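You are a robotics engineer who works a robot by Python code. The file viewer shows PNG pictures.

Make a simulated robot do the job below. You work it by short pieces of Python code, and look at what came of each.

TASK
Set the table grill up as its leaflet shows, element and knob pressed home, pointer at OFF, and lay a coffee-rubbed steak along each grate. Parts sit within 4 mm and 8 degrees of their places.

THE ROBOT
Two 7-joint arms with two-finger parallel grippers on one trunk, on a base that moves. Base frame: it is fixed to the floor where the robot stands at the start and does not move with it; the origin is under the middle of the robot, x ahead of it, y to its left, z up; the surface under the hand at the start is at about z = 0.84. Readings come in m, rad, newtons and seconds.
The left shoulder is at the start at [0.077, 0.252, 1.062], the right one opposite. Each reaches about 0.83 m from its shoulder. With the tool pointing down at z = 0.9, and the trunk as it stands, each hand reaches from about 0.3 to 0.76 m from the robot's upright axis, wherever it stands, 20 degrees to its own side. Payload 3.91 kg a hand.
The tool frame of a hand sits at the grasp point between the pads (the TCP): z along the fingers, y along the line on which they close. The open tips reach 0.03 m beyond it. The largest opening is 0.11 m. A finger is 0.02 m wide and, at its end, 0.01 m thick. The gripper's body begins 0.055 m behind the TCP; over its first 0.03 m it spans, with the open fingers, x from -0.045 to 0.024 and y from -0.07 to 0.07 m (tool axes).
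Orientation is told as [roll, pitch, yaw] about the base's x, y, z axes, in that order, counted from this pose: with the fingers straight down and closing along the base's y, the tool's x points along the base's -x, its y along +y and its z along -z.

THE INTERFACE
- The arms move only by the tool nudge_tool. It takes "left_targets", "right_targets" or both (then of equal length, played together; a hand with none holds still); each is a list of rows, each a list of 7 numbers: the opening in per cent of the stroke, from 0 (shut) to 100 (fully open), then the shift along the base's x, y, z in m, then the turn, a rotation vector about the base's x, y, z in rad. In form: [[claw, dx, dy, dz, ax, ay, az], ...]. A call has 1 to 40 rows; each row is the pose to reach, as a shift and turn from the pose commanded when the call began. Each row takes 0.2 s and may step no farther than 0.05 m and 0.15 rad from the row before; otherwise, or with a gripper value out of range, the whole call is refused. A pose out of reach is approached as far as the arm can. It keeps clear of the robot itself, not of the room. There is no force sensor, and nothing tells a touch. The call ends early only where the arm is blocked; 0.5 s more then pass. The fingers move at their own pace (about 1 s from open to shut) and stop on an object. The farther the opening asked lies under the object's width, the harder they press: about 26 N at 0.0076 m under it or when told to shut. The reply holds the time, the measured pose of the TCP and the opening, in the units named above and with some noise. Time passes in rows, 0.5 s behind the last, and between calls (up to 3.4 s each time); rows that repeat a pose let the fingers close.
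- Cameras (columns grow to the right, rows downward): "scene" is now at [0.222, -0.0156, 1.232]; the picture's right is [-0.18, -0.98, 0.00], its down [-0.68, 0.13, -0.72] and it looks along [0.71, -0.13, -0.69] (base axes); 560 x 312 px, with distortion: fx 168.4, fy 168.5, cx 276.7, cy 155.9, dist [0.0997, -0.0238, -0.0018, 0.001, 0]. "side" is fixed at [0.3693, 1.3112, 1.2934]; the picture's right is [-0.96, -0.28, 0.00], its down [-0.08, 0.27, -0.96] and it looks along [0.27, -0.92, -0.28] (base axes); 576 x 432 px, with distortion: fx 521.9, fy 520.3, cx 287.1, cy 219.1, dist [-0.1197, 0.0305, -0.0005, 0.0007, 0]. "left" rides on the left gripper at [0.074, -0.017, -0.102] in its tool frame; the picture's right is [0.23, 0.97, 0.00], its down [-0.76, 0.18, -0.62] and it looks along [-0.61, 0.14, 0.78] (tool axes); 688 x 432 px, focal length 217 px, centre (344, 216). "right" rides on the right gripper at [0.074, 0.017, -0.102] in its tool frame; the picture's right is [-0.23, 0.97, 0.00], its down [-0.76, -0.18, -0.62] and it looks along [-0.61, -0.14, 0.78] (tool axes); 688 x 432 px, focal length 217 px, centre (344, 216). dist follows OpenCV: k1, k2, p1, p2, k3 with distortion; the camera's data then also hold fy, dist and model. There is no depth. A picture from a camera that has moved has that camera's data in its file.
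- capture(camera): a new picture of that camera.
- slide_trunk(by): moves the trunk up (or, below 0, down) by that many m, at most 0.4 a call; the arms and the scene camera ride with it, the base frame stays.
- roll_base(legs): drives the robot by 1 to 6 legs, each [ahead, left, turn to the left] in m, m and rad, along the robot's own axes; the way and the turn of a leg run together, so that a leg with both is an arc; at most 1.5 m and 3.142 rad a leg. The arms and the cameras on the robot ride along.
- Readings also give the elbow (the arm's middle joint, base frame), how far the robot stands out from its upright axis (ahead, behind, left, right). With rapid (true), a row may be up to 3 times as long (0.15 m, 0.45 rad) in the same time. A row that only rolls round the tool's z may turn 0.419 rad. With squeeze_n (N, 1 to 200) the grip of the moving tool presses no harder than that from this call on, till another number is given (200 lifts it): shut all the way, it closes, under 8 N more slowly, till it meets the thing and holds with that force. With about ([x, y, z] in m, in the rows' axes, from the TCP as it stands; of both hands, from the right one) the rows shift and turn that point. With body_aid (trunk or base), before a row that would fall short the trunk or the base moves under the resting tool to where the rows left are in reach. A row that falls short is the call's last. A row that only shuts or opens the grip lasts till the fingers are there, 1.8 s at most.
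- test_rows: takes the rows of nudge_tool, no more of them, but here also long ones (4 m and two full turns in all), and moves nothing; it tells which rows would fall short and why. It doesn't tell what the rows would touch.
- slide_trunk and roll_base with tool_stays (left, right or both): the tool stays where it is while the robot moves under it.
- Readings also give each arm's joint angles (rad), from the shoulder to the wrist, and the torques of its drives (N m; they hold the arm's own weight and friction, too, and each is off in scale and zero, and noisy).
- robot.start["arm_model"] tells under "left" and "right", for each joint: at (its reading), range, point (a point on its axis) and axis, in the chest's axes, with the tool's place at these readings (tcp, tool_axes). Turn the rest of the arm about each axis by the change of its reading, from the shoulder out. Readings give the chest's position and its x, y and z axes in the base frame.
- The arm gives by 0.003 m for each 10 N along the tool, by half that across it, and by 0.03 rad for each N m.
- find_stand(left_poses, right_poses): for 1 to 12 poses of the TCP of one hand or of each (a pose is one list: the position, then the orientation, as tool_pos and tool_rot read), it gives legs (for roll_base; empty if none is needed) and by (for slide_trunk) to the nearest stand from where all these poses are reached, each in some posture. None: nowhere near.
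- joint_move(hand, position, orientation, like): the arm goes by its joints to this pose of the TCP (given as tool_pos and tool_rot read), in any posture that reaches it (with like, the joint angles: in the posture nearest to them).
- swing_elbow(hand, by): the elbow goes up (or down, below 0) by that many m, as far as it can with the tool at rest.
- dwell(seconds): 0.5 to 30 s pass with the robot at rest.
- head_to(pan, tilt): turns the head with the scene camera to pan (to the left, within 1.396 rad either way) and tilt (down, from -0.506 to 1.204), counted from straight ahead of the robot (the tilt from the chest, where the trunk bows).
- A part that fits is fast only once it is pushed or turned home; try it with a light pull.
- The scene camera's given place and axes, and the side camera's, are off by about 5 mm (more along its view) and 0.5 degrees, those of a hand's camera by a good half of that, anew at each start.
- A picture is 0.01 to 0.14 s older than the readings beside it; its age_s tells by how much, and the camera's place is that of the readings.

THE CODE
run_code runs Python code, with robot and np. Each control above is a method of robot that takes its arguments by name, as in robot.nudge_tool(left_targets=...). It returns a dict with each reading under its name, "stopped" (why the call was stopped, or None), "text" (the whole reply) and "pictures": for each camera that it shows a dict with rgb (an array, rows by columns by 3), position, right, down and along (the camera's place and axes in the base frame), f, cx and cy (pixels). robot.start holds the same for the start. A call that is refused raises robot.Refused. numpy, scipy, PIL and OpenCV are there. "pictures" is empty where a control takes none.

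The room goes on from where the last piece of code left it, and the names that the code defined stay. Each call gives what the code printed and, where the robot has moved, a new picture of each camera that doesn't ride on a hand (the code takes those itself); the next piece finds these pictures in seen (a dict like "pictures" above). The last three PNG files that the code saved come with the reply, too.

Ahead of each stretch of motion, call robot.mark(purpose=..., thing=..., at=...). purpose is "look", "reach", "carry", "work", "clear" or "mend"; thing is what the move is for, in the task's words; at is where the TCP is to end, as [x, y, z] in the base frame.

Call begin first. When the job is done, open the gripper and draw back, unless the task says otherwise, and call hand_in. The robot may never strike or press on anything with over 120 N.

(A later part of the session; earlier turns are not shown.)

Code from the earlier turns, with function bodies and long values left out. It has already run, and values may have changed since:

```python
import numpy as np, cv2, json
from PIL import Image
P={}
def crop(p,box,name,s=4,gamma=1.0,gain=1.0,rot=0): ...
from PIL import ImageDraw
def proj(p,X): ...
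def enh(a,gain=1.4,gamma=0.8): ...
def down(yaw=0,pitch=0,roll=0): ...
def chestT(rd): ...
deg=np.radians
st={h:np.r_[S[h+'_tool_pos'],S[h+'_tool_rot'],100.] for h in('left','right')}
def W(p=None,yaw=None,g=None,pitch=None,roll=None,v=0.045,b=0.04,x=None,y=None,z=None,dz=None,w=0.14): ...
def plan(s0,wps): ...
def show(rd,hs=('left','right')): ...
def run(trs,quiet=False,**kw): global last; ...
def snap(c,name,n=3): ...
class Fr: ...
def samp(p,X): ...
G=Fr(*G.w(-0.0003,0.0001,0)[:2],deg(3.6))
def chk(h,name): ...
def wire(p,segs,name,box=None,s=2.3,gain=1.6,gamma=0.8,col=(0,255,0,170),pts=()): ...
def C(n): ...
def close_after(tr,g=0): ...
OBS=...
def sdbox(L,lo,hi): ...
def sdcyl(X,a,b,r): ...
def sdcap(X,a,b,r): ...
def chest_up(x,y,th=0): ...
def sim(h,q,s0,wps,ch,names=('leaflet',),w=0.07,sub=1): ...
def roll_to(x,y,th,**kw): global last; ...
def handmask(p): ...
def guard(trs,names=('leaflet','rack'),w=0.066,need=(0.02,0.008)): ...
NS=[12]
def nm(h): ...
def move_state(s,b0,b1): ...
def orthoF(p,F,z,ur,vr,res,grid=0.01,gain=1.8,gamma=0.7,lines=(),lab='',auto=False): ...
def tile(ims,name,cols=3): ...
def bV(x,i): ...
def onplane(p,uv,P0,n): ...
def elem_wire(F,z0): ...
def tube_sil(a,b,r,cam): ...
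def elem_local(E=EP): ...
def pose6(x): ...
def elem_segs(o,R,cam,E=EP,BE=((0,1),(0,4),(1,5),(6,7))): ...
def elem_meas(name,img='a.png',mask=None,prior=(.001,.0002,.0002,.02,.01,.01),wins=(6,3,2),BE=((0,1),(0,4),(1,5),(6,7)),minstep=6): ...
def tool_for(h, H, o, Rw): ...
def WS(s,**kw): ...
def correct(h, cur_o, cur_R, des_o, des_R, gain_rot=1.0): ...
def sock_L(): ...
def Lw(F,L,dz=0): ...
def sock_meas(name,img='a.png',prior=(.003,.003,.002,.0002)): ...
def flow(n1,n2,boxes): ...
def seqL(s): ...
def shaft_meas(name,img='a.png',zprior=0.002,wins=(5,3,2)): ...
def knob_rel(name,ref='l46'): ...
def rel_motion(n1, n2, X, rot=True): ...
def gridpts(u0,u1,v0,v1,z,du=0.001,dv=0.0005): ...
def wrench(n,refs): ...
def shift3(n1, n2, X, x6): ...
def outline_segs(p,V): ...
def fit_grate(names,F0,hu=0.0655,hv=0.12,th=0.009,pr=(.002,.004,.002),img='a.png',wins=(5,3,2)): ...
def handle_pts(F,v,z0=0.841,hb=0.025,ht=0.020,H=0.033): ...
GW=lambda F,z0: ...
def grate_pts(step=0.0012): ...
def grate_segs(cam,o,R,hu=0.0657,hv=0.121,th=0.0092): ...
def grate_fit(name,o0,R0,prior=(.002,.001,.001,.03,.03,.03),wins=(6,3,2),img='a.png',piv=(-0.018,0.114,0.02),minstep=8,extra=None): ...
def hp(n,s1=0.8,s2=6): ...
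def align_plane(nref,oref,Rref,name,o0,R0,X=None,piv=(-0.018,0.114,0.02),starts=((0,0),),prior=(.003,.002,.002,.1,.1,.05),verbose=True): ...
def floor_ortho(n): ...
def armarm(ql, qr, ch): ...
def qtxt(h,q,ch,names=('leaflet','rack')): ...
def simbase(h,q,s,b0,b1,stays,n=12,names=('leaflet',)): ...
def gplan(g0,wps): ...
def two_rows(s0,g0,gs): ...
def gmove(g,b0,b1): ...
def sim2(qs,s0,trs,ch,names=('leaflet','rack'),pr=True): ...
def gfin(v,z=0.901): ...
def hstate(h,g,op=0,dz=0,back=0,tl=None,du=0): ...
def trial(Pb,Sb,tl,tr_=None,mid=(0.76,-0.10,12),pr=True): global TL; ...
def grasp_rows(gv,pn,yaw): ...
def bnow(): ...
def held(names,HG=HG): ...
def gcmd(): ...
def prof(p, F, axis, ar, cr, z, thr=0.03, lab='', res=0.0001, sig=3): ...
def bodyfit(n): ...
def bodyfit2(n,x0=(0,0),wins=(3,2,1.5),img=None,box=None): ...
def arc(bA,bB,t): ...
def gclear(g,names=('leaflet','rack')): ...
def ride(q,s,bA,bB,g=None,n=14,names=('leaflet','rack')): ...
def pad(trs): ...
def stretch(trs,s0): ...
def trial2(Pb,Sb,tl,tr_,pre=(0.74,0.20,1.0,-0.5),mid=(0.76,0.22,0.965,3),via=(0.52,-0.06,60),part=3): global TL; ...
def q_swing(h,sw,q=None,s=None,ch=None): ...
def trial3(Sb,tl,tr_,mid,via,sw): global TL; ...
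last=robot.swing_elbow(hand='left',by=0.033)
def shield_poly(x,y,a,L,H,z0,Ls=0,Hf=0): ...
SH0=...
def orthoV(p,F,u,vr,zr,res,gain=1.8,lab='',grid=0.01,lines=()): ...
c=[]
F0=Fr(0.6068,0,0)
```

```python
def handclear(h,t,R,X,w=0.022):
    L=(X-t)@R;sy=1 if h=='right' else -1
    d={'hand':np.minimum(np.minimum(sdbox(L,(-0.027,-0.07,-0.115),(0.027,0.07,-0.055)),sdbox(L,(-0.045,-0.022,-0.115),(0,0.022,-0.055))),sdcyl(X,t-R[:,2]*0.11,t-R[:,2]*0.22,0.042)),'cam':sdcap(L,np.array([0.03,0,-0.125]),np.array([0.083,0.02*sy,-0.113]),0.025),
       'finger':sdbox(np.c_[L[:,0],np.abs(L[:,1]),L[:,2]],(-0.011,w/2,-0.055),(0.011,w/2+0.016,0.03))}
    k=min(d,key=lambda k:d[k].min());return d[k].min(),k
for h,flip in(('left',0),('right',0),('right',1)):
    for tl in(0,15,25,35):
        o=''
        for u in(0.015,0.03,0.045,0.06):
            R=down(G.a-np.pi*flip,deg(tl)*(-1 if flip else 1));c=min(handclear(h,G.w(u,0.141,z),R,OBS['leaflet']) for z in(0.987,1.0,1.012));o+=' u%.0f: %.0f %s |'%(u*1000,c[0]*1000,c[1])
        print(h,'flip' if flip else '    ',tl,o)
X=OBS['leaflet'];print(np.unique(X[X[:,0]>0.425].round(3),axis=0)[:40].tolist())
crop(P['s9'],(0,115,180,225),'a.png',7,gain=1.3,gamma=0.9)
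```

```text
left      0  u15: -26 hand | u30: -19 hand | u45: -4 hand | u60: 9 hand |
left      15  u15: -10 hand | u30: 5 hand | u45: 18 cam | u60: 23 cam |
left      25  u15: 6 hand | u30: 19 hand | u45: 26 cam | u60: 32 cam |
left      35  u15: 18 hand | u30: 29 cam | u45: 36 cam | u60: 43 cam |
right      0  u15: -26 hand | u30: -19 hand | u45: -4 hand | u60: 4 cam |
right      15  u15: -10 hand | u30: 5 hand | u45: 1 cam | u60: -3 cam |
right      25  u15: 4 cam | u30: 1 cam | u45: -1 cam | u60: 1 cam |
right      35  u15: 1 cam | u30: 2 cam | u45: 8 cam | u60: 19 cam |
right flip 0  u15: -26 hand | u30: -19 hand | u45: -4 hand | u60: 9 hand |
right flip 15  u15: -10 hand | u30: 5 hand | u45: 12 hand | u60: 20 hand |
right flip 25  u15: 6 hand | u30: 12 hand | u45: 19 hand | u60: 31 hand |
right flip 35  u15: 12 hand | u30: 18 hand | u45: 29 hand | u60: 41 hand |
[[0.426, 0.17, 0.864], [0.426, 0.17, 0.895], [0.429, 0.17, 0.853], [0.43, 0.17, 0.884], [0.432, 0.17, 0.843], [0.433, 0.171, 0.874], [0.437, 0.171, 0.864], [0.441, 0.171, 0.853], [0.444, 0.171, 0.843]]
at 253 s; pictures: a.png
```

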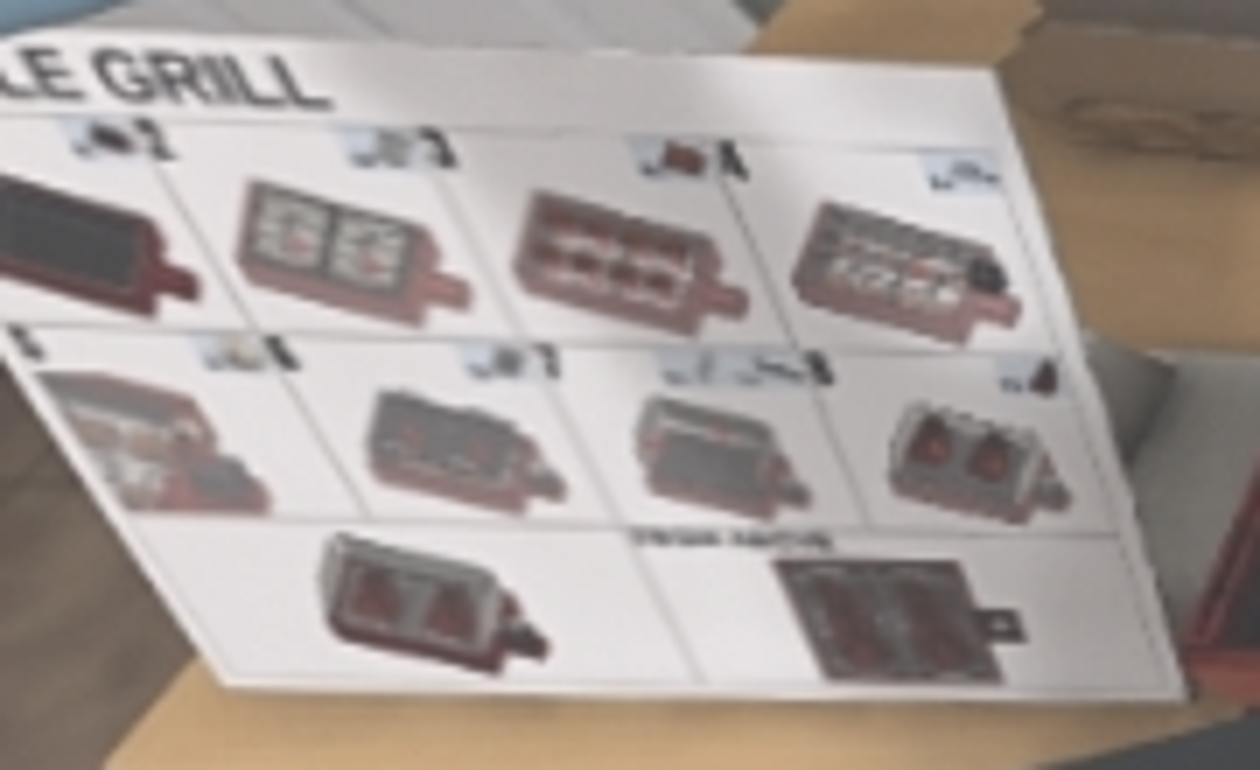

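```python
TS=deg(28);ZT=0.933;DZP=0.9025-0.849
def s_pick(x,y,op=20,dz=0,yaw=-90,back=0): return np.r_[np.array([x,y,ZT+dz])-down(deg(yaw),TS)[:,2]*back,0,TS,deg(yaw),op]
def s_side(v,u=0.042,dz=0,op=0): return np.r_[G.w(u,v,ZT+DZP+dz),0,TS,G.a,op]
def s_back(dz=0,op=0,v=-0.006): return np.r_[G.w(0.1282,v,ZT+DZP+dz),0,TS,G.a-np.pi/2,op]
YG=0.222-0.042
def one(h,q,s,wps,ch,lab,names=('leaflet',),w=0.025):
    q,s,tx,_=sim(h,q,s,wps,ch,names,w,sub=2);print('   %-10s'%lab,tx);return q,s
def trialM(M,steaks=True):
    print('stand',M);bA=bnow();ch0=chestT(last);ch=chest_up(*M);q={h:last[h+'_joint angles'] for h in st};s={h:st[h].copy() for h in st}
    tr=pad({'left':plan(s['left'],[W(dz=0.06,g=32,b=0.025),W([0.50,-0.03,1.04],yaw=deg(-83),g=20)]),'right':plan(s['right'],[W(dz=0.06,g=32,b=0.025),W([0.56,-0.47,1.05],yaw=deg(-171),pitch=0,g=90)])})
    q,s=sim2(q,s,tr,ch0,pr=False);s=ride(q,s,bA,M);ql,sl=q['left'],s['left']
    for x,v in((0.6068,-0.141),(0.644,0.141)):
        ql,sl=one('left',ql,sl,[WS(s_pick(x,YG,dz=0.08)),WS(s_pick(x,YG))],ch,'pick')
        ql,sl=one('left',ql,sl,[W(dz=0.11),W([0.62,0.0,1.045],yaw=deg(-30)) if v>0 else W([0.58,-0.08,1.045],yaw=deg(-45)),WS(s_side(v,u=0.10,dz=0.045)),WS(s_side(v,dz=0.025)),WS(s_side(v))],ch,'place')
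        ql,sl=one('left',ql,sl,[WS(s_side(v,u=0.08,dz=0.06)),W([0.6,G.w(0,v,0)[1]*0.7,1.06],yaw=deg(-30))],ch,'leave')
    ql,sl=one('left',ql,sl,[WS(s_pick(0.68,0.216,dz=0.08)),WS(s_pick(0.68,0.216))],ch,'pick back')
    ql,sl=one('left',ql,sl,[W(dz=0.11),WS(s_back(dz=0.05)),WS(s_back())],ch,'place back')
    qr,sr=q['right'],s['right']
    for y,v in((-0.49,0.067),(-0.60,-0.067)):
        qr,sr=one('right',qr,sr,[W([0.73,y,0.95],yaw=deg(-178)),W(z=0.875)],ch,'steak',w=0.09)
        qr,sr=one('right',qr,sr,[W(z=1.06),W(G.w(0,v,1.06)),W(z=0.94)],ch,'lay',w=0.09)
        qr,sr=one('right',qr,sr,[W(z=1.06)],ch,'up',w=0.09)
for M in([0.14,-0.15,10],[0.15,-0.16,6]): trialM(M)
```

```text
stand [0.14, -0.15, 10]
    ride: l 109 leaflet/cam at 0.00 | r 494 leaflet/upper at 1.00 |
   pick       clear 67 leaflet/fore at [0.61 0.18 0.93] | end clear 67 sw 34 | j3 margin 0.31 | err 0.0
   place      clear 80 leaflet/fore at [0.61 0.18 0.96] | end clear 95 sw 22 | j2 margin 0.09 | err 0.0
   leave      clear 87 leaflet/elbow at [ 0.57 -0.18  1.06] | end clear 95 sw 3 | j2 margin 0.02 | err 21.7
   pick       clear 42 leaflet/elbow at [0.64 0.18 0.93] | end clear 42 sw 16 | j2 margin 0.02 | err 11.2
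   place      clear 12 leaflet/fore at [0.44 0.05 0.99] | end clear 12 sw -1 | j6 margin 0.06 | err 0.0
   leave      clear 28 leaflet/fore at [0.45 0.05 1.01] | end clear 77 sw 3 | j6 margin 0.03 | err 0.0
   pick back  clear 32 leaflet/elbow at [0.68 0.22 0.93] | end clear 32 sw 15 | j6 margin 0.04 | err 0.0
   place back clear 46 leaflet/elbow at [0.68 0.22 0.96] | end clear 53 sw 7 | j6 margin 0.13 | err 0.0
   steak      clear 494 leaflet/upper at [ 0.64 -0.48  1.03] | end clear 494 sw 6 | j6 margin 0.48 | err 0.0
   lay        clear 38 leaflet/hand at [ 0.4  -0.02  0.94] | end clear 38 sw -5 | j6 margin 0.37 | err 0.0
   up         clear 38 leaflet/hand at [ 0.4  -0.02  0.96] | end clear 40 sw -5 | j6 margin 0.37 | err 0.0
   steak      clear 60 leaflet/hand at [ 0.41 -0.05  1.06] | end clear 494 sw 11 | j6 margin 0.37 | err 0.0
   lay        clear 172 leaflet/hand at [ 0.41 -0.16  0.94] | end clear 172 sw -3 | j4 margin 0.22 | err 0.0
   up         clear 172 leaflet/hand at [ 0.41 -0.16  0.96] | end clear 173 sw -2 | j4 margin 0.24 | err 0.0
stand [0.15, -0.16, 6]
    ride: l 109 leaflet/cam at 0.00 | r 499 leaflet/hand at 0.00 |
   pick       clear 77 leaflet/fore at [0.61 0.18 0.93] | end clear 77 sw 34 | j3 margin 0.27 | err 0.0
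   place      clear 89 leaflet/fore at [0.61 0.18 0.96] | end clear 112 sw 25 | j2 margin 0.23 | err 0.0
   leave      clear 119 leaflet/upper at [ 0.47 -0.23  1.01] | end clear 125 sw 28 | j2 margin 0.08 | err 0.0
   pick       clear 92 leaflet/fore at [0.64 0.18 0.93] | end clear 92 sw 36 | j2 margin 0.15 | err 0.0
   place      clear 28 leaflet/cam at [0.44 0.05 0.99] | end clear 28 sw 28 | j3 margin 0.29 | err 0.0
   leave      clear 41 leaflet/cam at [0.45 0.05 1.01] | end clear 144 sw 29 | j6 margin 0.30 | err 0.0
   pick back  clear 86 leaflet/elbow at [0.68 0.22 0.93] | end clear 86 sw 36 | j6 margin 0.30 | err 0.0
   place back clear 100 leaflet/elbow at [0.68 0.22 0.96] | end clear 129 sw 30 | j3 margin 0.31 | err 0.0
   steak      clear 508 leaflet/upper at [ 0.63 -0.52  1.04] | end clear 508 sw 4 | j6 margin 0.47 | err 0.0
   lay        clear 38 leaflet/hand at [ 0.4  -0.02  0.94] | end clear 38 sw -5 | j2 margin 0.31 | err 0.0
   up         clear 38 leaflet/hand at [ 0.4  -0.02  0.96] | end clear 40 sw -5 | j2 margin 0.31 | err 0.0
   steak      clear 60 leaflet/hand at [ 0.41 -0.05  1.06] | end clear 508 sw 8 | j6 margin 0.37 | err 0.0
   lay        clear 172 leaflet/hand at [ 0.41 -0.16  0.94] | end clear 172 sw -3 | j4 margin 0.27 | err 0.0
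   up         clear 172 leaflet/hand at [ 0.41 -0.16  0.96] | end clear 173 sw -2 | j4 margin 0.29 | err 0.0
at 253 s; pictures: none, as the robot has not moved
```

```python
trialM([0.15,-0.16,3])
FO=Fr(0,0,0)
tile([orthoF(C(n),FO,0.868,(0.60,0.87),(-0.68,-0.41),0.0004,gain=1.4,lab=n,grid=0.02) for n in('r31','r45','r66','r74')],'a.png',2)
```

```text
stand [0.15, -0.16, 3]
    ride: l 109 leaflet/cam at 0.00 | r 499 leaflet/hand at 0.00 |
   pick       clear 83 leaflet/fore at [0.61 0.18 0.93] | end clear 83 sw 34 | j3 margin 0.25 | err 0.0
   place      clear 93 leaflet/fore at [0.61 0.18 0.96] | end clear 115 sw 26 | j3 margin 0.26 | err 0.0
   leave      clear 122 leaflet/upper at [ 0.47 -0.23  1.01] | end clear 126 sw 28 | j2 margin 0.18 | err 0.0
   pick       clear 98 leaflet/fore at [0.64 0.18 0.93] | end clear 98 sw 35 | j6 margin 0.23 | err 0.0
   place      clear 28 leaflet/cam at [0.44 0.05 0.99] | end clear 28 sw 28 | j3 margin 0.27 | err 0.0
   leave      clear 41 leaflet/cam at [0.45 0.05 1.01] | end clear 146 sw 29 | j6 margin 0.32 | err 0.0
   pick back  clear 94 leaflet/elbow at [0.68 0.22 0.93] | end clear 94 sw 36 | j3 margin 0.29 | err 0.0
   place back clear 107 leaflet/elbow at [0.68 0.22 0.96] | end clear 128 sw 30 | j3 margin 0.29 | err 0.0
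   steak      clear 515 leaflet/upper at [ 0.73 -0.49  0.88] | end clear 515 sw 2 | j6 margin 0.46 | err 0.0
   lay        clear 38 leaflet/hand at [ 0.4  -0.02  0.94] | end clear 38 sw -5 | j2 margin 0.27 | err 0.0
   up         clear 38 leaflet/hand at [ 0.4  -0.02  0.96] | end clear 40 sw -6 | j2 margin 0.27 | err 0.0
   steak      clear 60 leaflet/hand at [ 0.41 -0.05  1.06] | end clear 515 sw 6 | j2 margin 0.34 | err 0.0
   lay        clear 172 leaflet/hand at [ 0.41 -0.16  0.94] | end clear 172 sw -3 | j4 margin 0.31 | err 0.0
   up         clear 172 leaflet/hand at [ 0.41 -0.16  0.96] | end clear 173 sw -2 | j4 margin 0.33 | err 0.0
at 253 s; pictures: a.png
```

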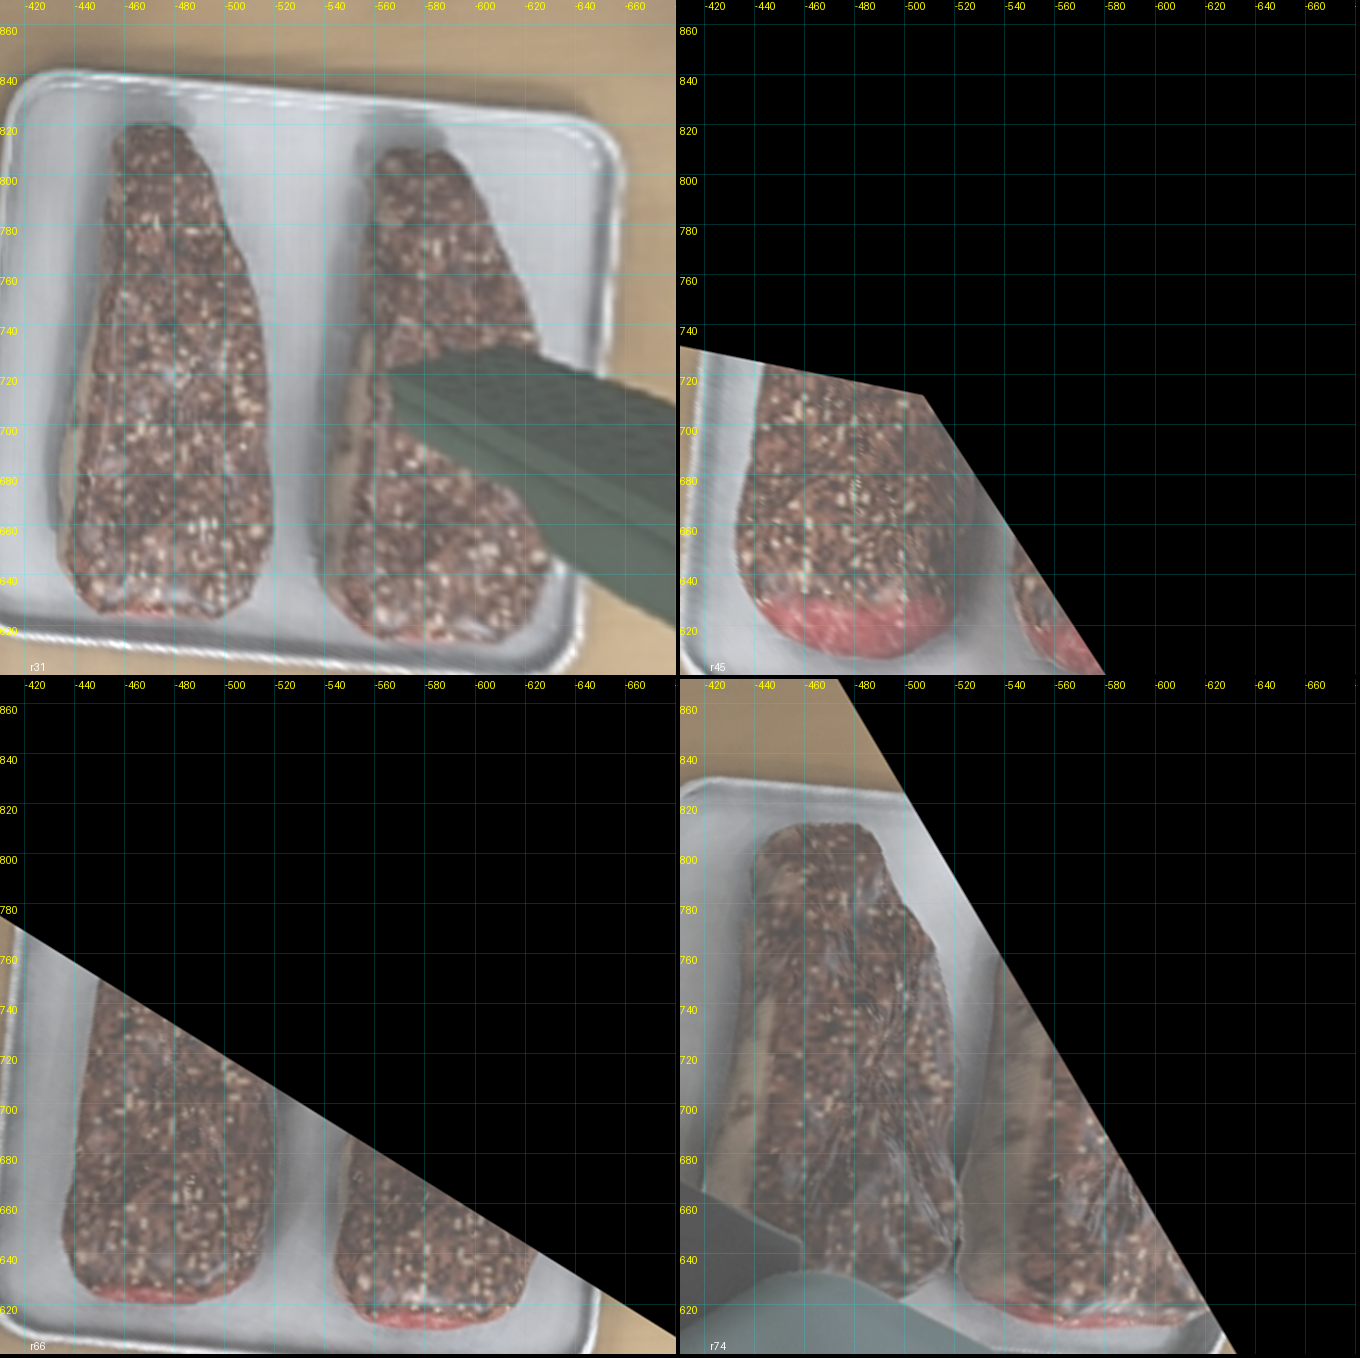

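```python
M=[0.15,-0.158,4];bA=bnow();s0={h:st[h].copy() for h in st}
for h in s0: s0[h][6]=32;s0[h][2]+=0.0025
sR=move_state(np.r_[0.70,-0.49,1.05,0,deg(15),deg(-182),90],M,bA);sL=move_state(np.r_[0.607,0.0,1.04,0,TS,deg(-90),20],M,bA);print(sR,sL)
tR=plan(s0['right'],[W(dz=0.06,v=0.035,b=0.025),WS(sR,g=90)]);tL=plan(s0['left'],[W(dz=0.06,v=0.035,b=0.025),WS(sL,g=20,v=0.022)])
trs=pad({'left':np.vstack([s0['left'],tL]),'right':np.vstack([s0['right'],tR])});print(len(tL),len(tR))
guard(trs,w=0.035);q,s=sim2({h:last[h+'_joint angles'] for h in st},st,trs,chestT(last));ride(q,s,bA,M);
```

```text
[ 0.649 -0.403  1.05   0.     0.262 -2.945 90.   ] [ 0.446  0.053  1.04   0.     0.489 -1.34  20.   ]
11 13
  plan left 14 rows, end sw 31 j3 0.39 err 0  | leaflet 31 finger at [0.42 0.04 1.04] | rack 153 finger at [0.45 0.05 1.04]
  plan right 14 rows, end sw -3 j6 0.62 err 0  | leaflet 121 cam at [ 0.52 -0.02  0.97] | rack 116 finger at [ 0.52 -0.02  0.95]
    l min j3 0.39 clear 32 leaflet/finger @9 err 0.0 || end l q [ 1.99  0.19 -2.11  1.53  1.69 -1.56 -0.4 ] sw 31 j6 0.44 clear 37 leaflet/finger
    r min j6 0.62 clear 118 rack/finger @0 err 0.0 || end r q [ 1.56  1.01 -1.44  1.64 -1.82  1.39  0.75] sw -3 j6 0.62 clear 452 rack/hand
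    arms 66 hand/hand @4/14
    ride: l 34 leaflet/finger at 0.00 | r 451 rack/hand at 0.00 |
at 253 s; pictures: scene, side
```

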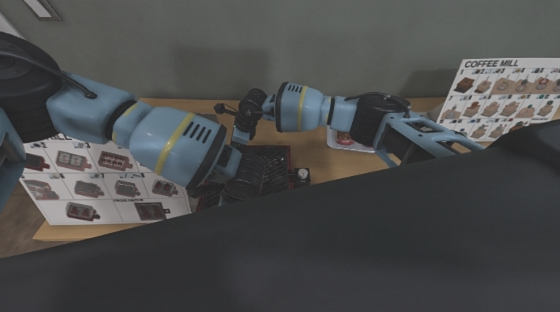

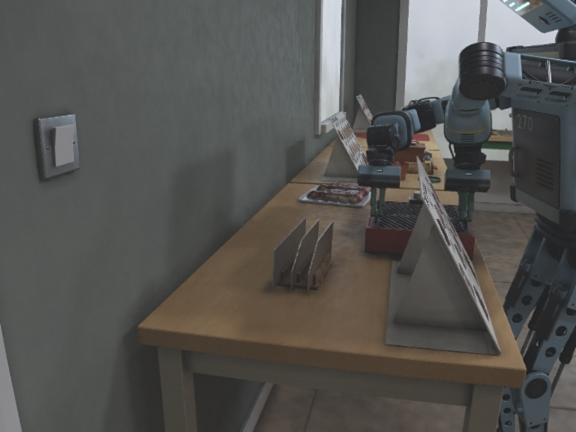

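```python
sL=move_state(np.r_[0.625,-0.025,1.04,0,TS,deg(-90),20],M,bA)
tL=plan(s0['left'],[W(dz=0.06,v=0.035,b=0.025),WS(sL,g=20,v=0.022)])
trs=pad({'left':np.vstack([s0['left'],tL]),'right':np.vstack([s0['right'],tR])})
guard(trs,w=0.035);q,s=sim2({h:last[h+'_joint angles'] for h in st},st,trs,chestT(last));ride(q,s,bA,M)
robot.mark(purpose='clear',thing='grate',at=[float(v) for v in sL[:3]]);rd=run(trs)
if not rd['stopped']:
    robot.mark(purpose='reach',thing='side shield',at=[0.607,0.18,0.933]);roll_to(*M);show(last)
pl=chk('left',nm('left'));pr=chk('right',nm('right'));print(NS)
Image.fromarray(enh(pl['rgb'],1.6,0.8)).resize((1376,864),Image.BICUBIC).save('a.png');Image.fromarray(enh(pr['rgb'],1.3,0.9)).resize((1376,864),Image.BICUBIC).save('b.png')
```

```text
plan left 14 rows, end sw 31 j3 0.39 err 0  | leaflet 54 finger at [0.42 0.01 1.03] | rack 140 finger at [0.47 0.03 1.04]
  plan right 14 rows, end sw -3 j6 0.62 err 0  | leaflet 121 cam at [ 0.52 -0.02  0.97] | rack 116 finger at [ 0.52 -0.02  0.95]
    l min j3 0.39 clear 54 leaflet/finger @9 err 0.0 || end l q [ 1.95  0.1  -2.09  1.4   1.71 -1.58 -0.44] sw 31 j6 0.42 clear 62 leaflet/cam
    r min j6 0.62 clear 118 rack/finger @0 err 0.0 || end r q [ 1.56  1.01 -1.44  1.64 -1.82  1.39  0.75] sw -3 j6 0.62 clear 452 rack/hand
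    arms 64 hand/hand @4/14
    ride: l 58 leaflet/cam at 0.00 | r 451 rack/hand at 0.00 |
left pos [0.4678, 0.0326, 1.0407] rot [  0.1  28.4 -76.9] w 0.0224 err mm [-1.4 -0.3  0.7] 
   q [ 1.962  0.099 -2.098  1.401  1.709 -1.583 -0.443] elbow [0.2799, 0.14, 1.328] sw 32 tq [20.87, 2.29, 6.93, -1.27, -0.23, -0.53, 0.05]
right pos [0.6482, -0.4029, 1.0508] rot [  -0.1   15.1 -168.8] w 0.0986 err mm [-0.5 -0.4  0.8] 
   q [ 1.564  1.012 -1.44   1.641 -1.822  1.388  0.745] elbow [0.3918, -0.6431, 1.2317] sw -3 tq [17.77, 2.0, 6.89, 1.97, -0.21, 0.16, -0.04]
t 256.0 stopped None base [0.0373, -0.2054, 0.301] chest [0.0277, -0.2119, 1.2602] [0.9454, 0.2963, -0.1361]
{"left joints allow a turn about the tool's z of": [2.443, -3.491], "right joints allow a turn about the tool's z of": [2.269, -3.665]}
leg [0.12  0.026] -0.23118682992022682 -> [0.1504, -0.1597, 0.072] 4.125296124941927 stopped None t 257.7 out [0.589, 0.28, 0.333, 0.588]
left fk [0.625, -0.0244, 1.0401] read [0.6261, -0.0247, 1.0405] [  0.     28.304 -90.184]
right fk [0.6996, -0.4904, 1.0509] read [0.7001, -0.4899, 1.0508] [  -0.057   14.897 -182.154]
left pos [0.6261, -0.0247, 1.0405] rot [  0.   28.3 -90.2] w 0.0224 err mm [ 0.5 -0.1  0.2] 
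   q [ 1.96   0.099 -2.1    1.4    1.707 -1.583 -0.445] elbow [0.4678, 0.1234, 1.3293] sw 32 tq [21.17, 2.15, 7.55, -1.23, -0.14, -0.57, 0.04]
right pos [0.7001, -0.4899, 1.0508] rot [ -0.1  14.9 177.8] w 0.0986 err mm [ 0.2  0.2 -0. ] 
   q [ 1.564  1.012 -1.44   1.641 -1.822  1.388  0.745] elbow [0.3955, -0.6633, 1.2339] sw -3 tq [17.76, 2.34, 7.06, 1.94, 0.03, 0.21, -0.02]
t 257.7 stopped None base [0.1504, -0.1597, 0.072] chest [0.139, -0.1612, 1.2604] [0.988, 0.0704, -0.1372]
l95 tcp by camera [0.6255, -0.0259, 1.0405] [ -0.    28.32 -90.17] minus cmd mm [-0.  -1.4  0.2]
r96 tcp by camera [0.7016, -0.4895, 1.0515] [  0.    15.1  177.94] minus cmd mm [1.8 0.6 0.6]
[96]
at 258 s; pictures: scene, side, a.png, b.png
```

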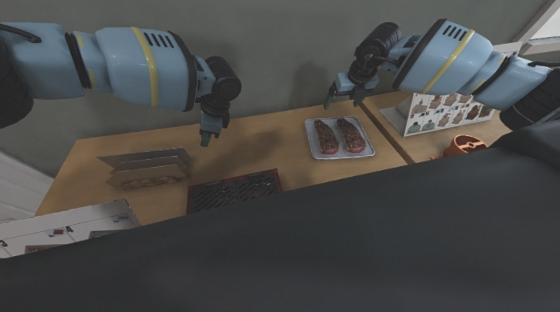

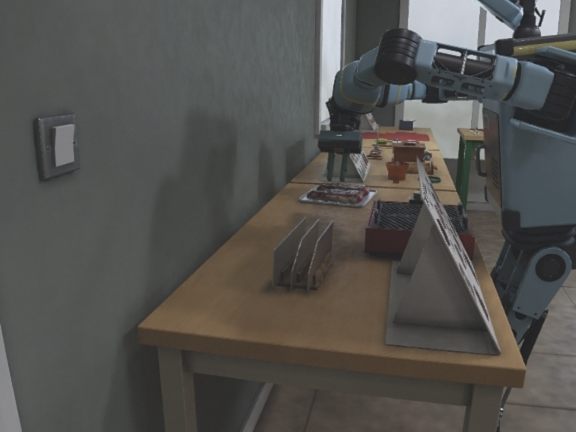

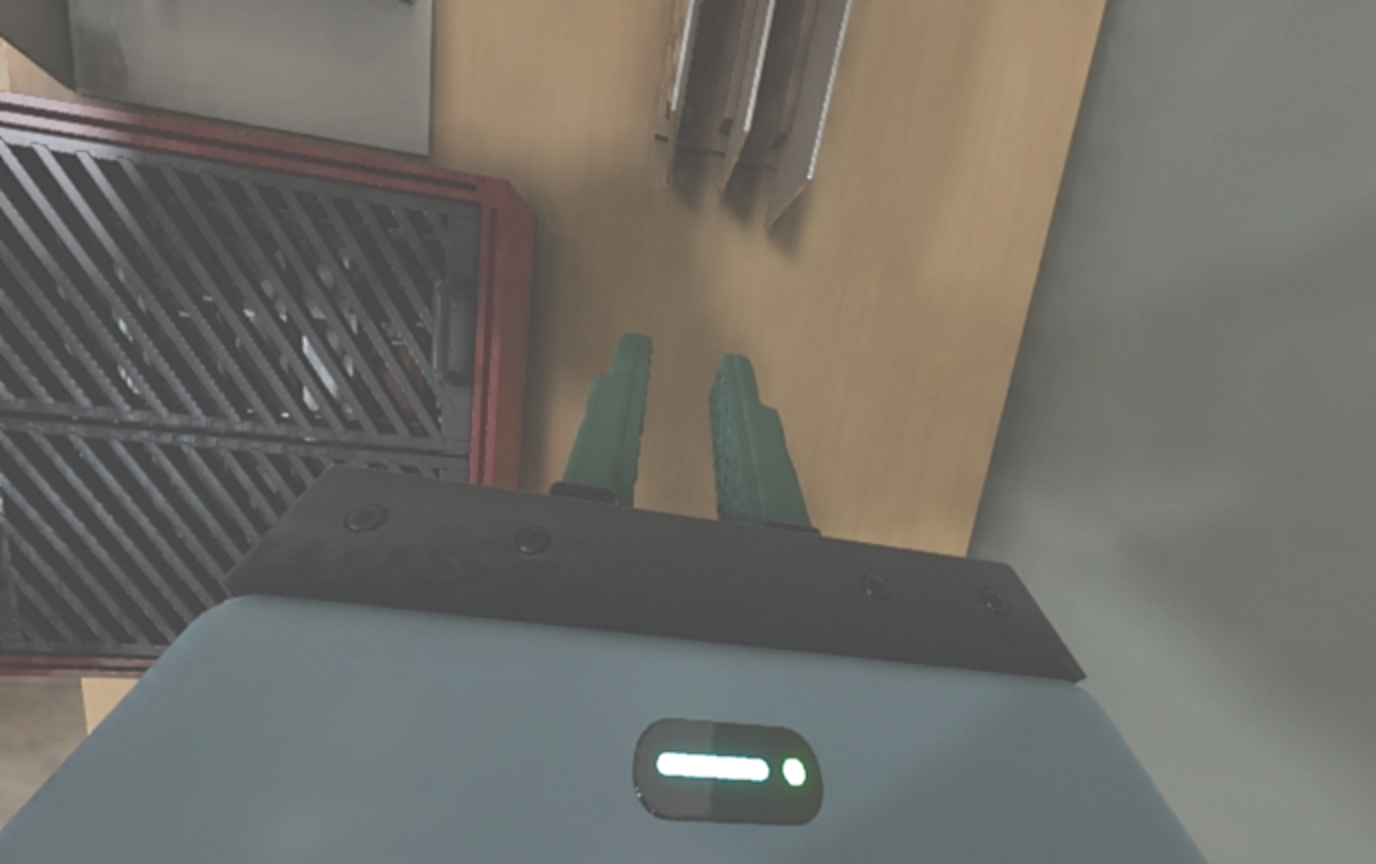

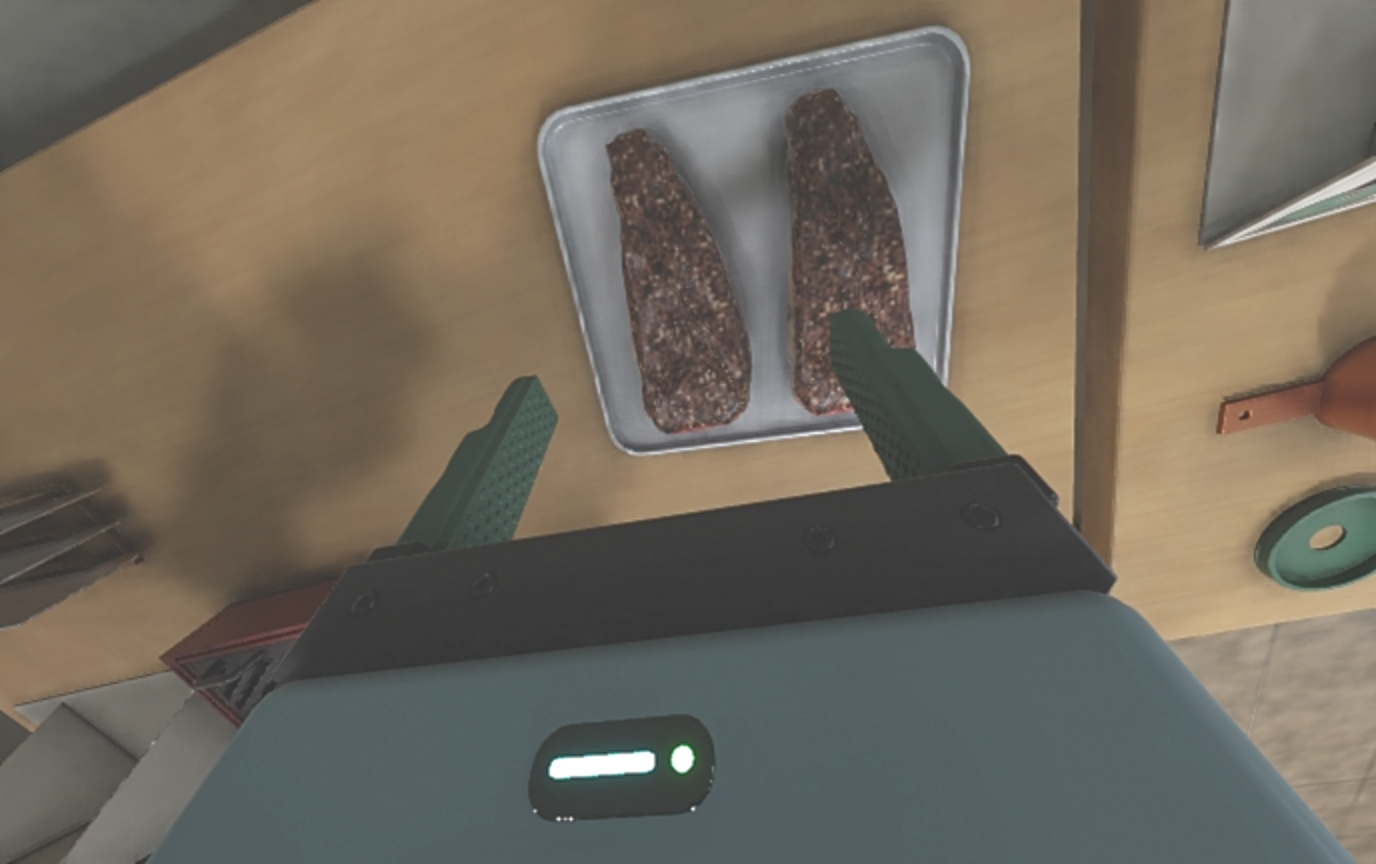

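```python
s=s_pick(0.6063,YG,back=0.05);tr=plan(st['left'],[WS(s_pick(0.6063,YG,back=0.085),b=0.03),WS(s,v=0.03)]);guard({'left':tr},w=0.022)
robot.mark(purpose='reach',thing='side shield',at=[0.606,0.18,0.933]);run({'left':tr})
pl=chk('left',nm('left'));print(NS)
SH1=[shield_poly(0.6068,0.222,0,0.235,0.090,0.849,0.065,0.04),shield_poly(0.6435,0.222,0,0.235,0.090,0.849,0.065,0.04),shield_poly(0.68,0.222,0,0.261,0.090,0.849)]
wire(pl,SH1,'a.png',(240,0,500,300),3.8,gain=1.7,col=(0,255,0,110))
```

```text
plan left 6 rows, end sw 33 j3 0.28 err 0  | leaflet 104 fore at [0.61 0.16 0.98] | rack 14 finger at [0.61 0.16 0.98]
left pos [0.6065, 0.1558, 0.9777] rot [  0.   28.1 -90.3] w 0.0224 err mm [ 0.2 -0.7  0.6] 
   q [ 1.871  0.56  -2.159  1.646  1.407 -1.477 -0.546] elbow [0.4216, 0.2671, 1.2903] sw 27 tq [19.86, 0.41, 7.25, 0.51, -0.26, -0.53, 0.08]
t 259.3 stopped None base [0.1507, -0.1596, 0.072] chest [0.1379, -0.1621, 1.2605] [0.9886, 0.0701, -0.1334]
{"left joints allow a turn about the tool's z of": [2.443, -3.665]}
l97 tcp by camera [0.6069, 0.1559, 0.9776] [  0.06  28.13 -90.33] minus cmd mm [ 0.6 -0.6  0.5]
[97]
at 259 s; pictures: scene, side, a.png
```

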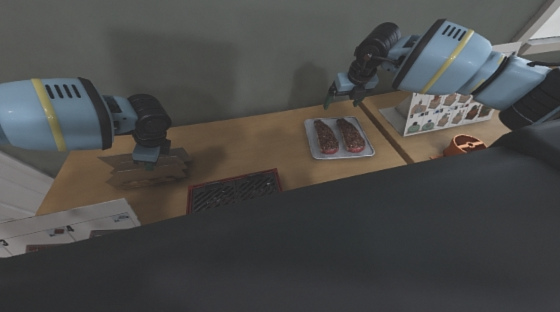

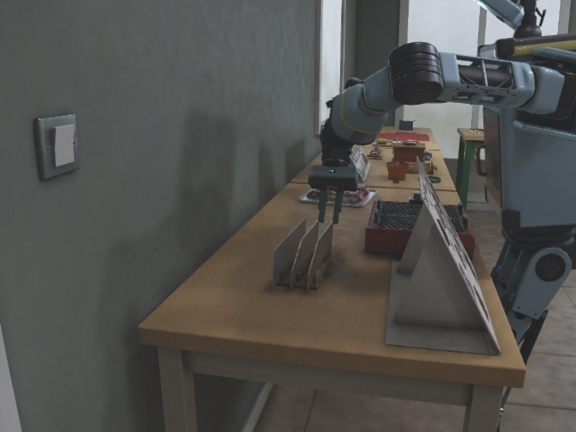

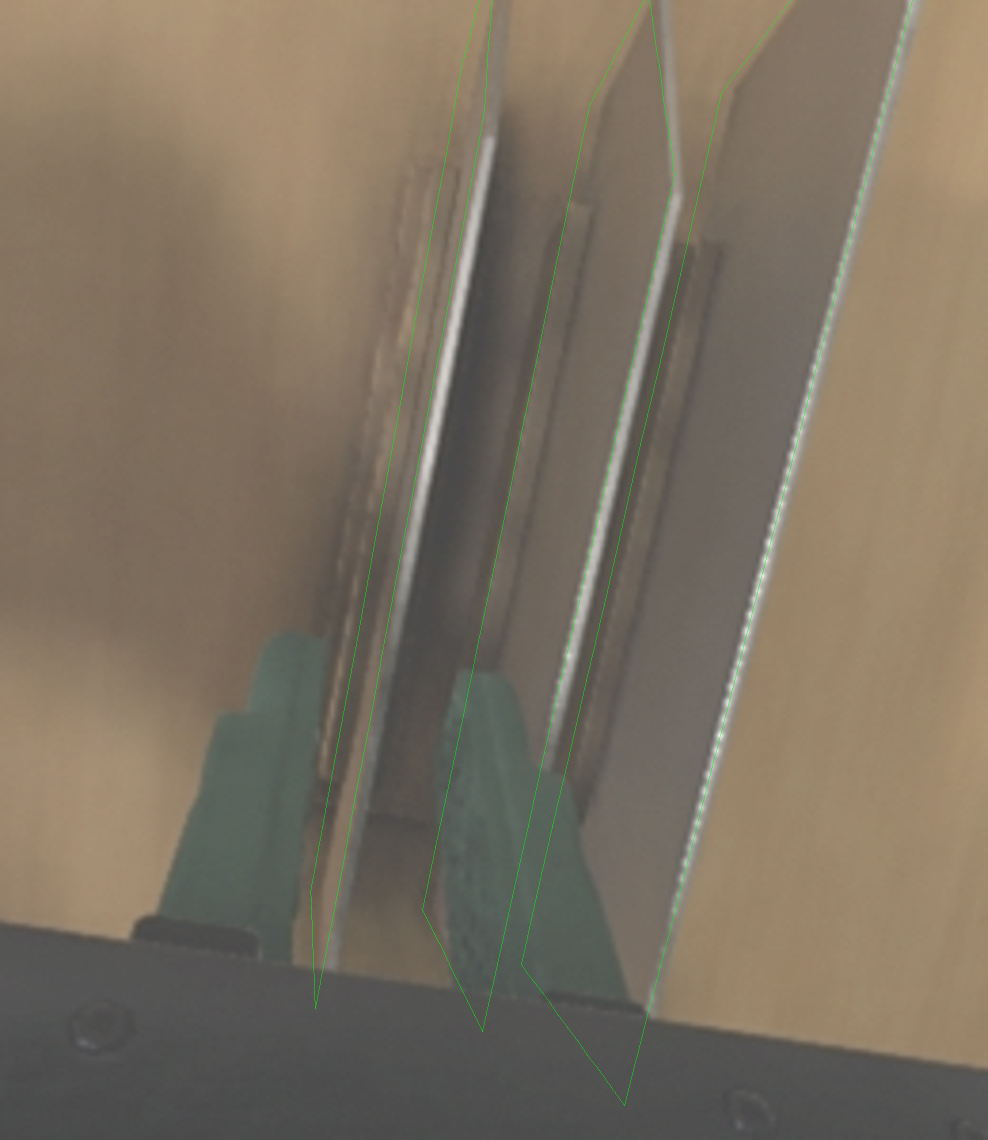

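```python
def ridge(p,F,u0,vs,z,half=0.005,dv=0.008):
    o=[]
    for v in vs:
        us=np.arange(u0-half,u0+half,0.0001);V,U=np.meshgrid(np.linspace(v-dv,v+dv,25),us,indexing='ij');a=samp(p,F.w(U,V,z)).mean(0)[:,2];i=a.argmax();lo=max(a[:15].mean(),a[-15:].mean());m=a>(a[i]+lo)/2
        o.append((v,(us*(a-(a[i]+lo)/2)*m).sum()/((a-(a[i]+lo)/2)*m).sum(),m.sum()*0.1,a[i]-lo))
    return np.array(o)
for n in('l97','l89','l71','l95'):
    p=C(n);print(n,p['position'].round(3))
    for x0 in(0.6075,0.644,0.68):
        vs=[0.12,0.15,0.18,0.21,0.24,0.26] if n in('l97','l89') else [0.12,0.15,0.18];r=ridge(p,FO,x0,vs,0.939);r=r[r[:,3]>12]
        if len(r)>1: k=np.polyfit(r[:,0]-0.18,r[:,1],1);print('   x at y=.18: %.4f slope %.2f deg'%(k[1],-np.degrees(k[0])),(r[:,1]*1000).round(1),'w',r[:,2].round(1))
orthoF(C('l97'),FO,0.939,(0.59,0.70),(0.09,0.36),0.0002,gain=1.6).save('a.png')
```

```text
l97 [0.592 0.175 1.104]
   x at y=.18: 0.6075 slope -0.96 deg [606.7 607.7 608.5 608.6 608.6] w [5.5 4.9 2.  1.8 1.9]
   x at y=.18: 0.6442 slope -0.32 deg [644.2 644.4 644.6 644.6] w [2.2 2.2 2.  2.1]
   x at y=.18: 0.6800 slope -0.09 deg [680.  680.  680.  680.1 680.1] w [1.7 1.9 1.9 1.8 1.7]
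l89 [0.608 0.092 1.145]
   x at y=.18: 0.6063 slope -0.01 deg [606.2 606.3 606.3 606.3 606.3 606.2] w [2.3 2.1 2.1 2.  1.9 2. ]
   x at y=.18: 0.6424 slope -0.06 deg [642.3 642.3 642.4 642.4 642.4 642.4] w [2.3 2.3 2.1 2.1 2.  1.9]
code189:5: RuntimeWarning: invalid value encountered in scalar divide
  o.append((v,(us*(a-(a[i]+lo)/2)*m).sum()/((a-(a[i]+lo)/2)*m).sum(),m.sum()*0.1,a[i]-lo))
   x at y=.18: 0.6781 slope 0.02 deg [678.1 678.2 678.1 678.1] w [2.  2.2 2.1 2.1]
l71 [0.739 0.03  1.139]
   x at y=.18: 0.6059 slope 0.53 deg [606.1 605.9] w [2.3 2.3]
   x at y=.18: 0.6424 slope -0.12 deg [642.3 642.4 642.4] w [2.6 2.1 2.1]
   x at y=.18: 0.6787 slope 0.07 deg [678.8 678.8 678.7] w [2.1 2.2 2.2]
l95 [ 0.61  -0.008  1.167]
   x at y=.18: 0.6066 slope -0.09 deg [606.5 606.5] w [2.1 2.2]
   x at y=.18: 0.6425 slope -0.01 deg [642.5 642.5] w [2.3 2.2]
   x at y=.18: 0.6784 slope 0.10 deg [678.5 678.4] w [2.3 2.4]
at 259 s; pictures: a.png
```

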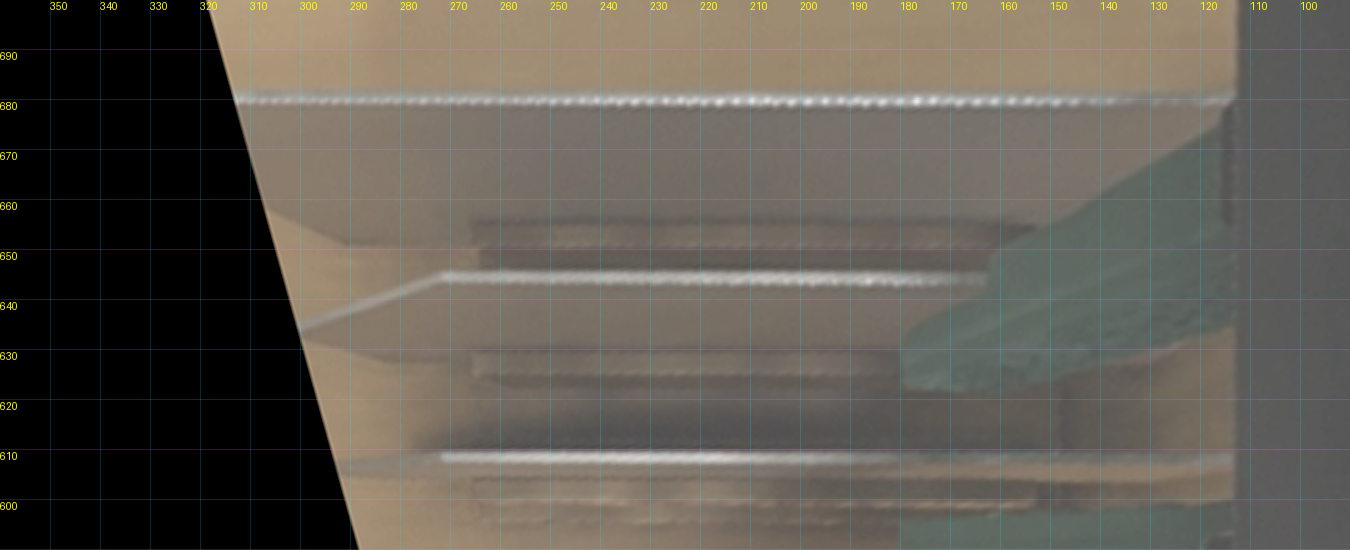

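```python
s=s_pick(0.6079,0.1783,yaw=-89.78);s[2]-=0.0005;tr=close_after(plan(st['left'],[WS(s,v=0.022)]));run({'left':tr})
pl=chk('left',nm('left'));print(NS)
orthoF(pl,FO,0.938,(0.58,0.69),(0.12,0.30),0.00015,gain=1.6).save('a.png')
```

```text
left pos [0.6075, 0.1767, 0.9317] rot [  0.   28.1 -89.7] w 0.0023 err mm [-0.4 -1.6 -0.8] 
   q [ 1.782  0.574 -2.183  1.576  1.342 -1.405 -0.562] elbow [0.4241, 0.2714, 1.2645] sw 28 tq [19.4, 1.01, 6.98, 0.84, -0.14, -0.57, 0.09]
t 261.0 stopped None base [0.1507, -0.1596, 0.072] chest [0.138, -0.1621, 1.2605] [0.9886, 0.0701, -0.1335]
{"left joints allow a turn about the tool's z of": [2.443, -3.665]}
l98 tcp by camera [0.6074, 0.178, 0.9326] [  0.05  28.16 -89.68] minus cmd mm [-0.5 -0.3  0.1]
[98]
at 261 s; pictures: scene, side, a.png
```

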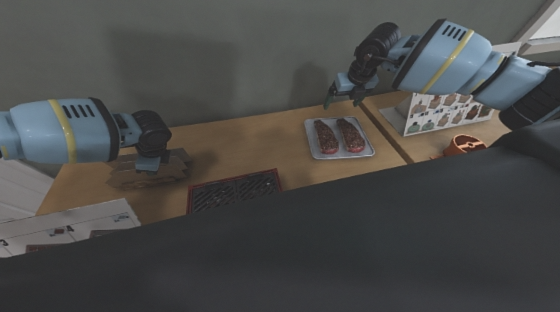

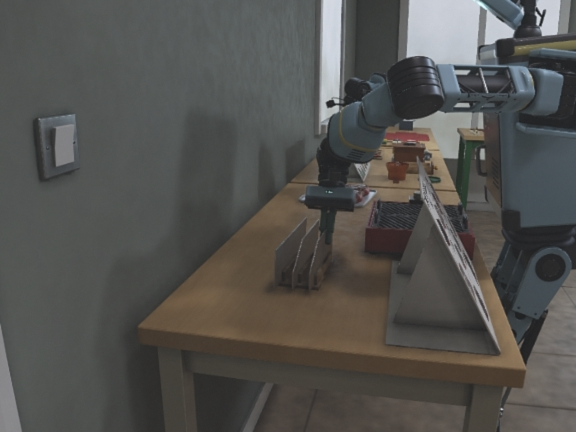

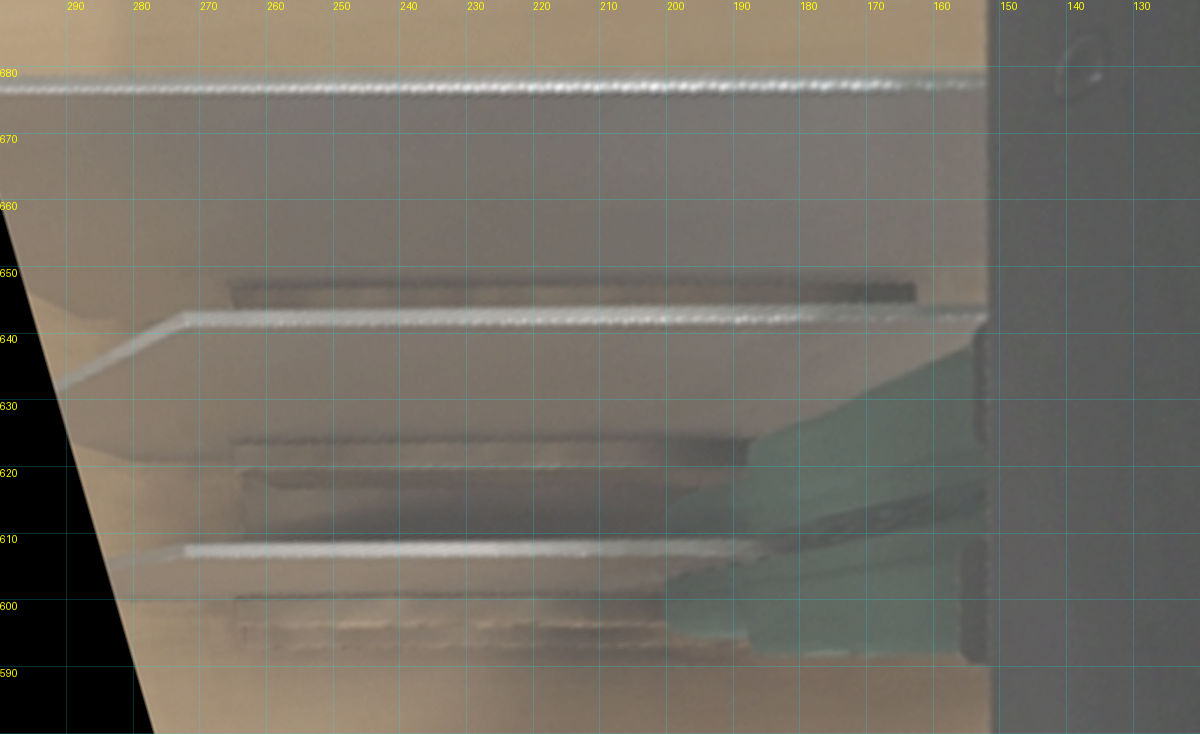

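```python
snap('side','side16',6)
ims=[Image.fromarray(enh(P[n]['rgb'],2.0,0.8)).crop((255,195,355,305)).resize((700,770),Image.BICUBIC) for n in('side15','side16')];tile(ims,'a.png',2)
tile([orthoF(C(n),FO,0.87,(0.585,0.70),(0.12,0.36),0.0002,gain=1.9,lab=n) for n in('l97','l98')],'b.png',1)
Image.fromarray(enh(P['l98']['rgb'],1.7,0.8)).resize((1376,864),Image.BICUBIC).save('c.png')
```

```text
at 261 s; pictures: a.png, b.png, c.png
```

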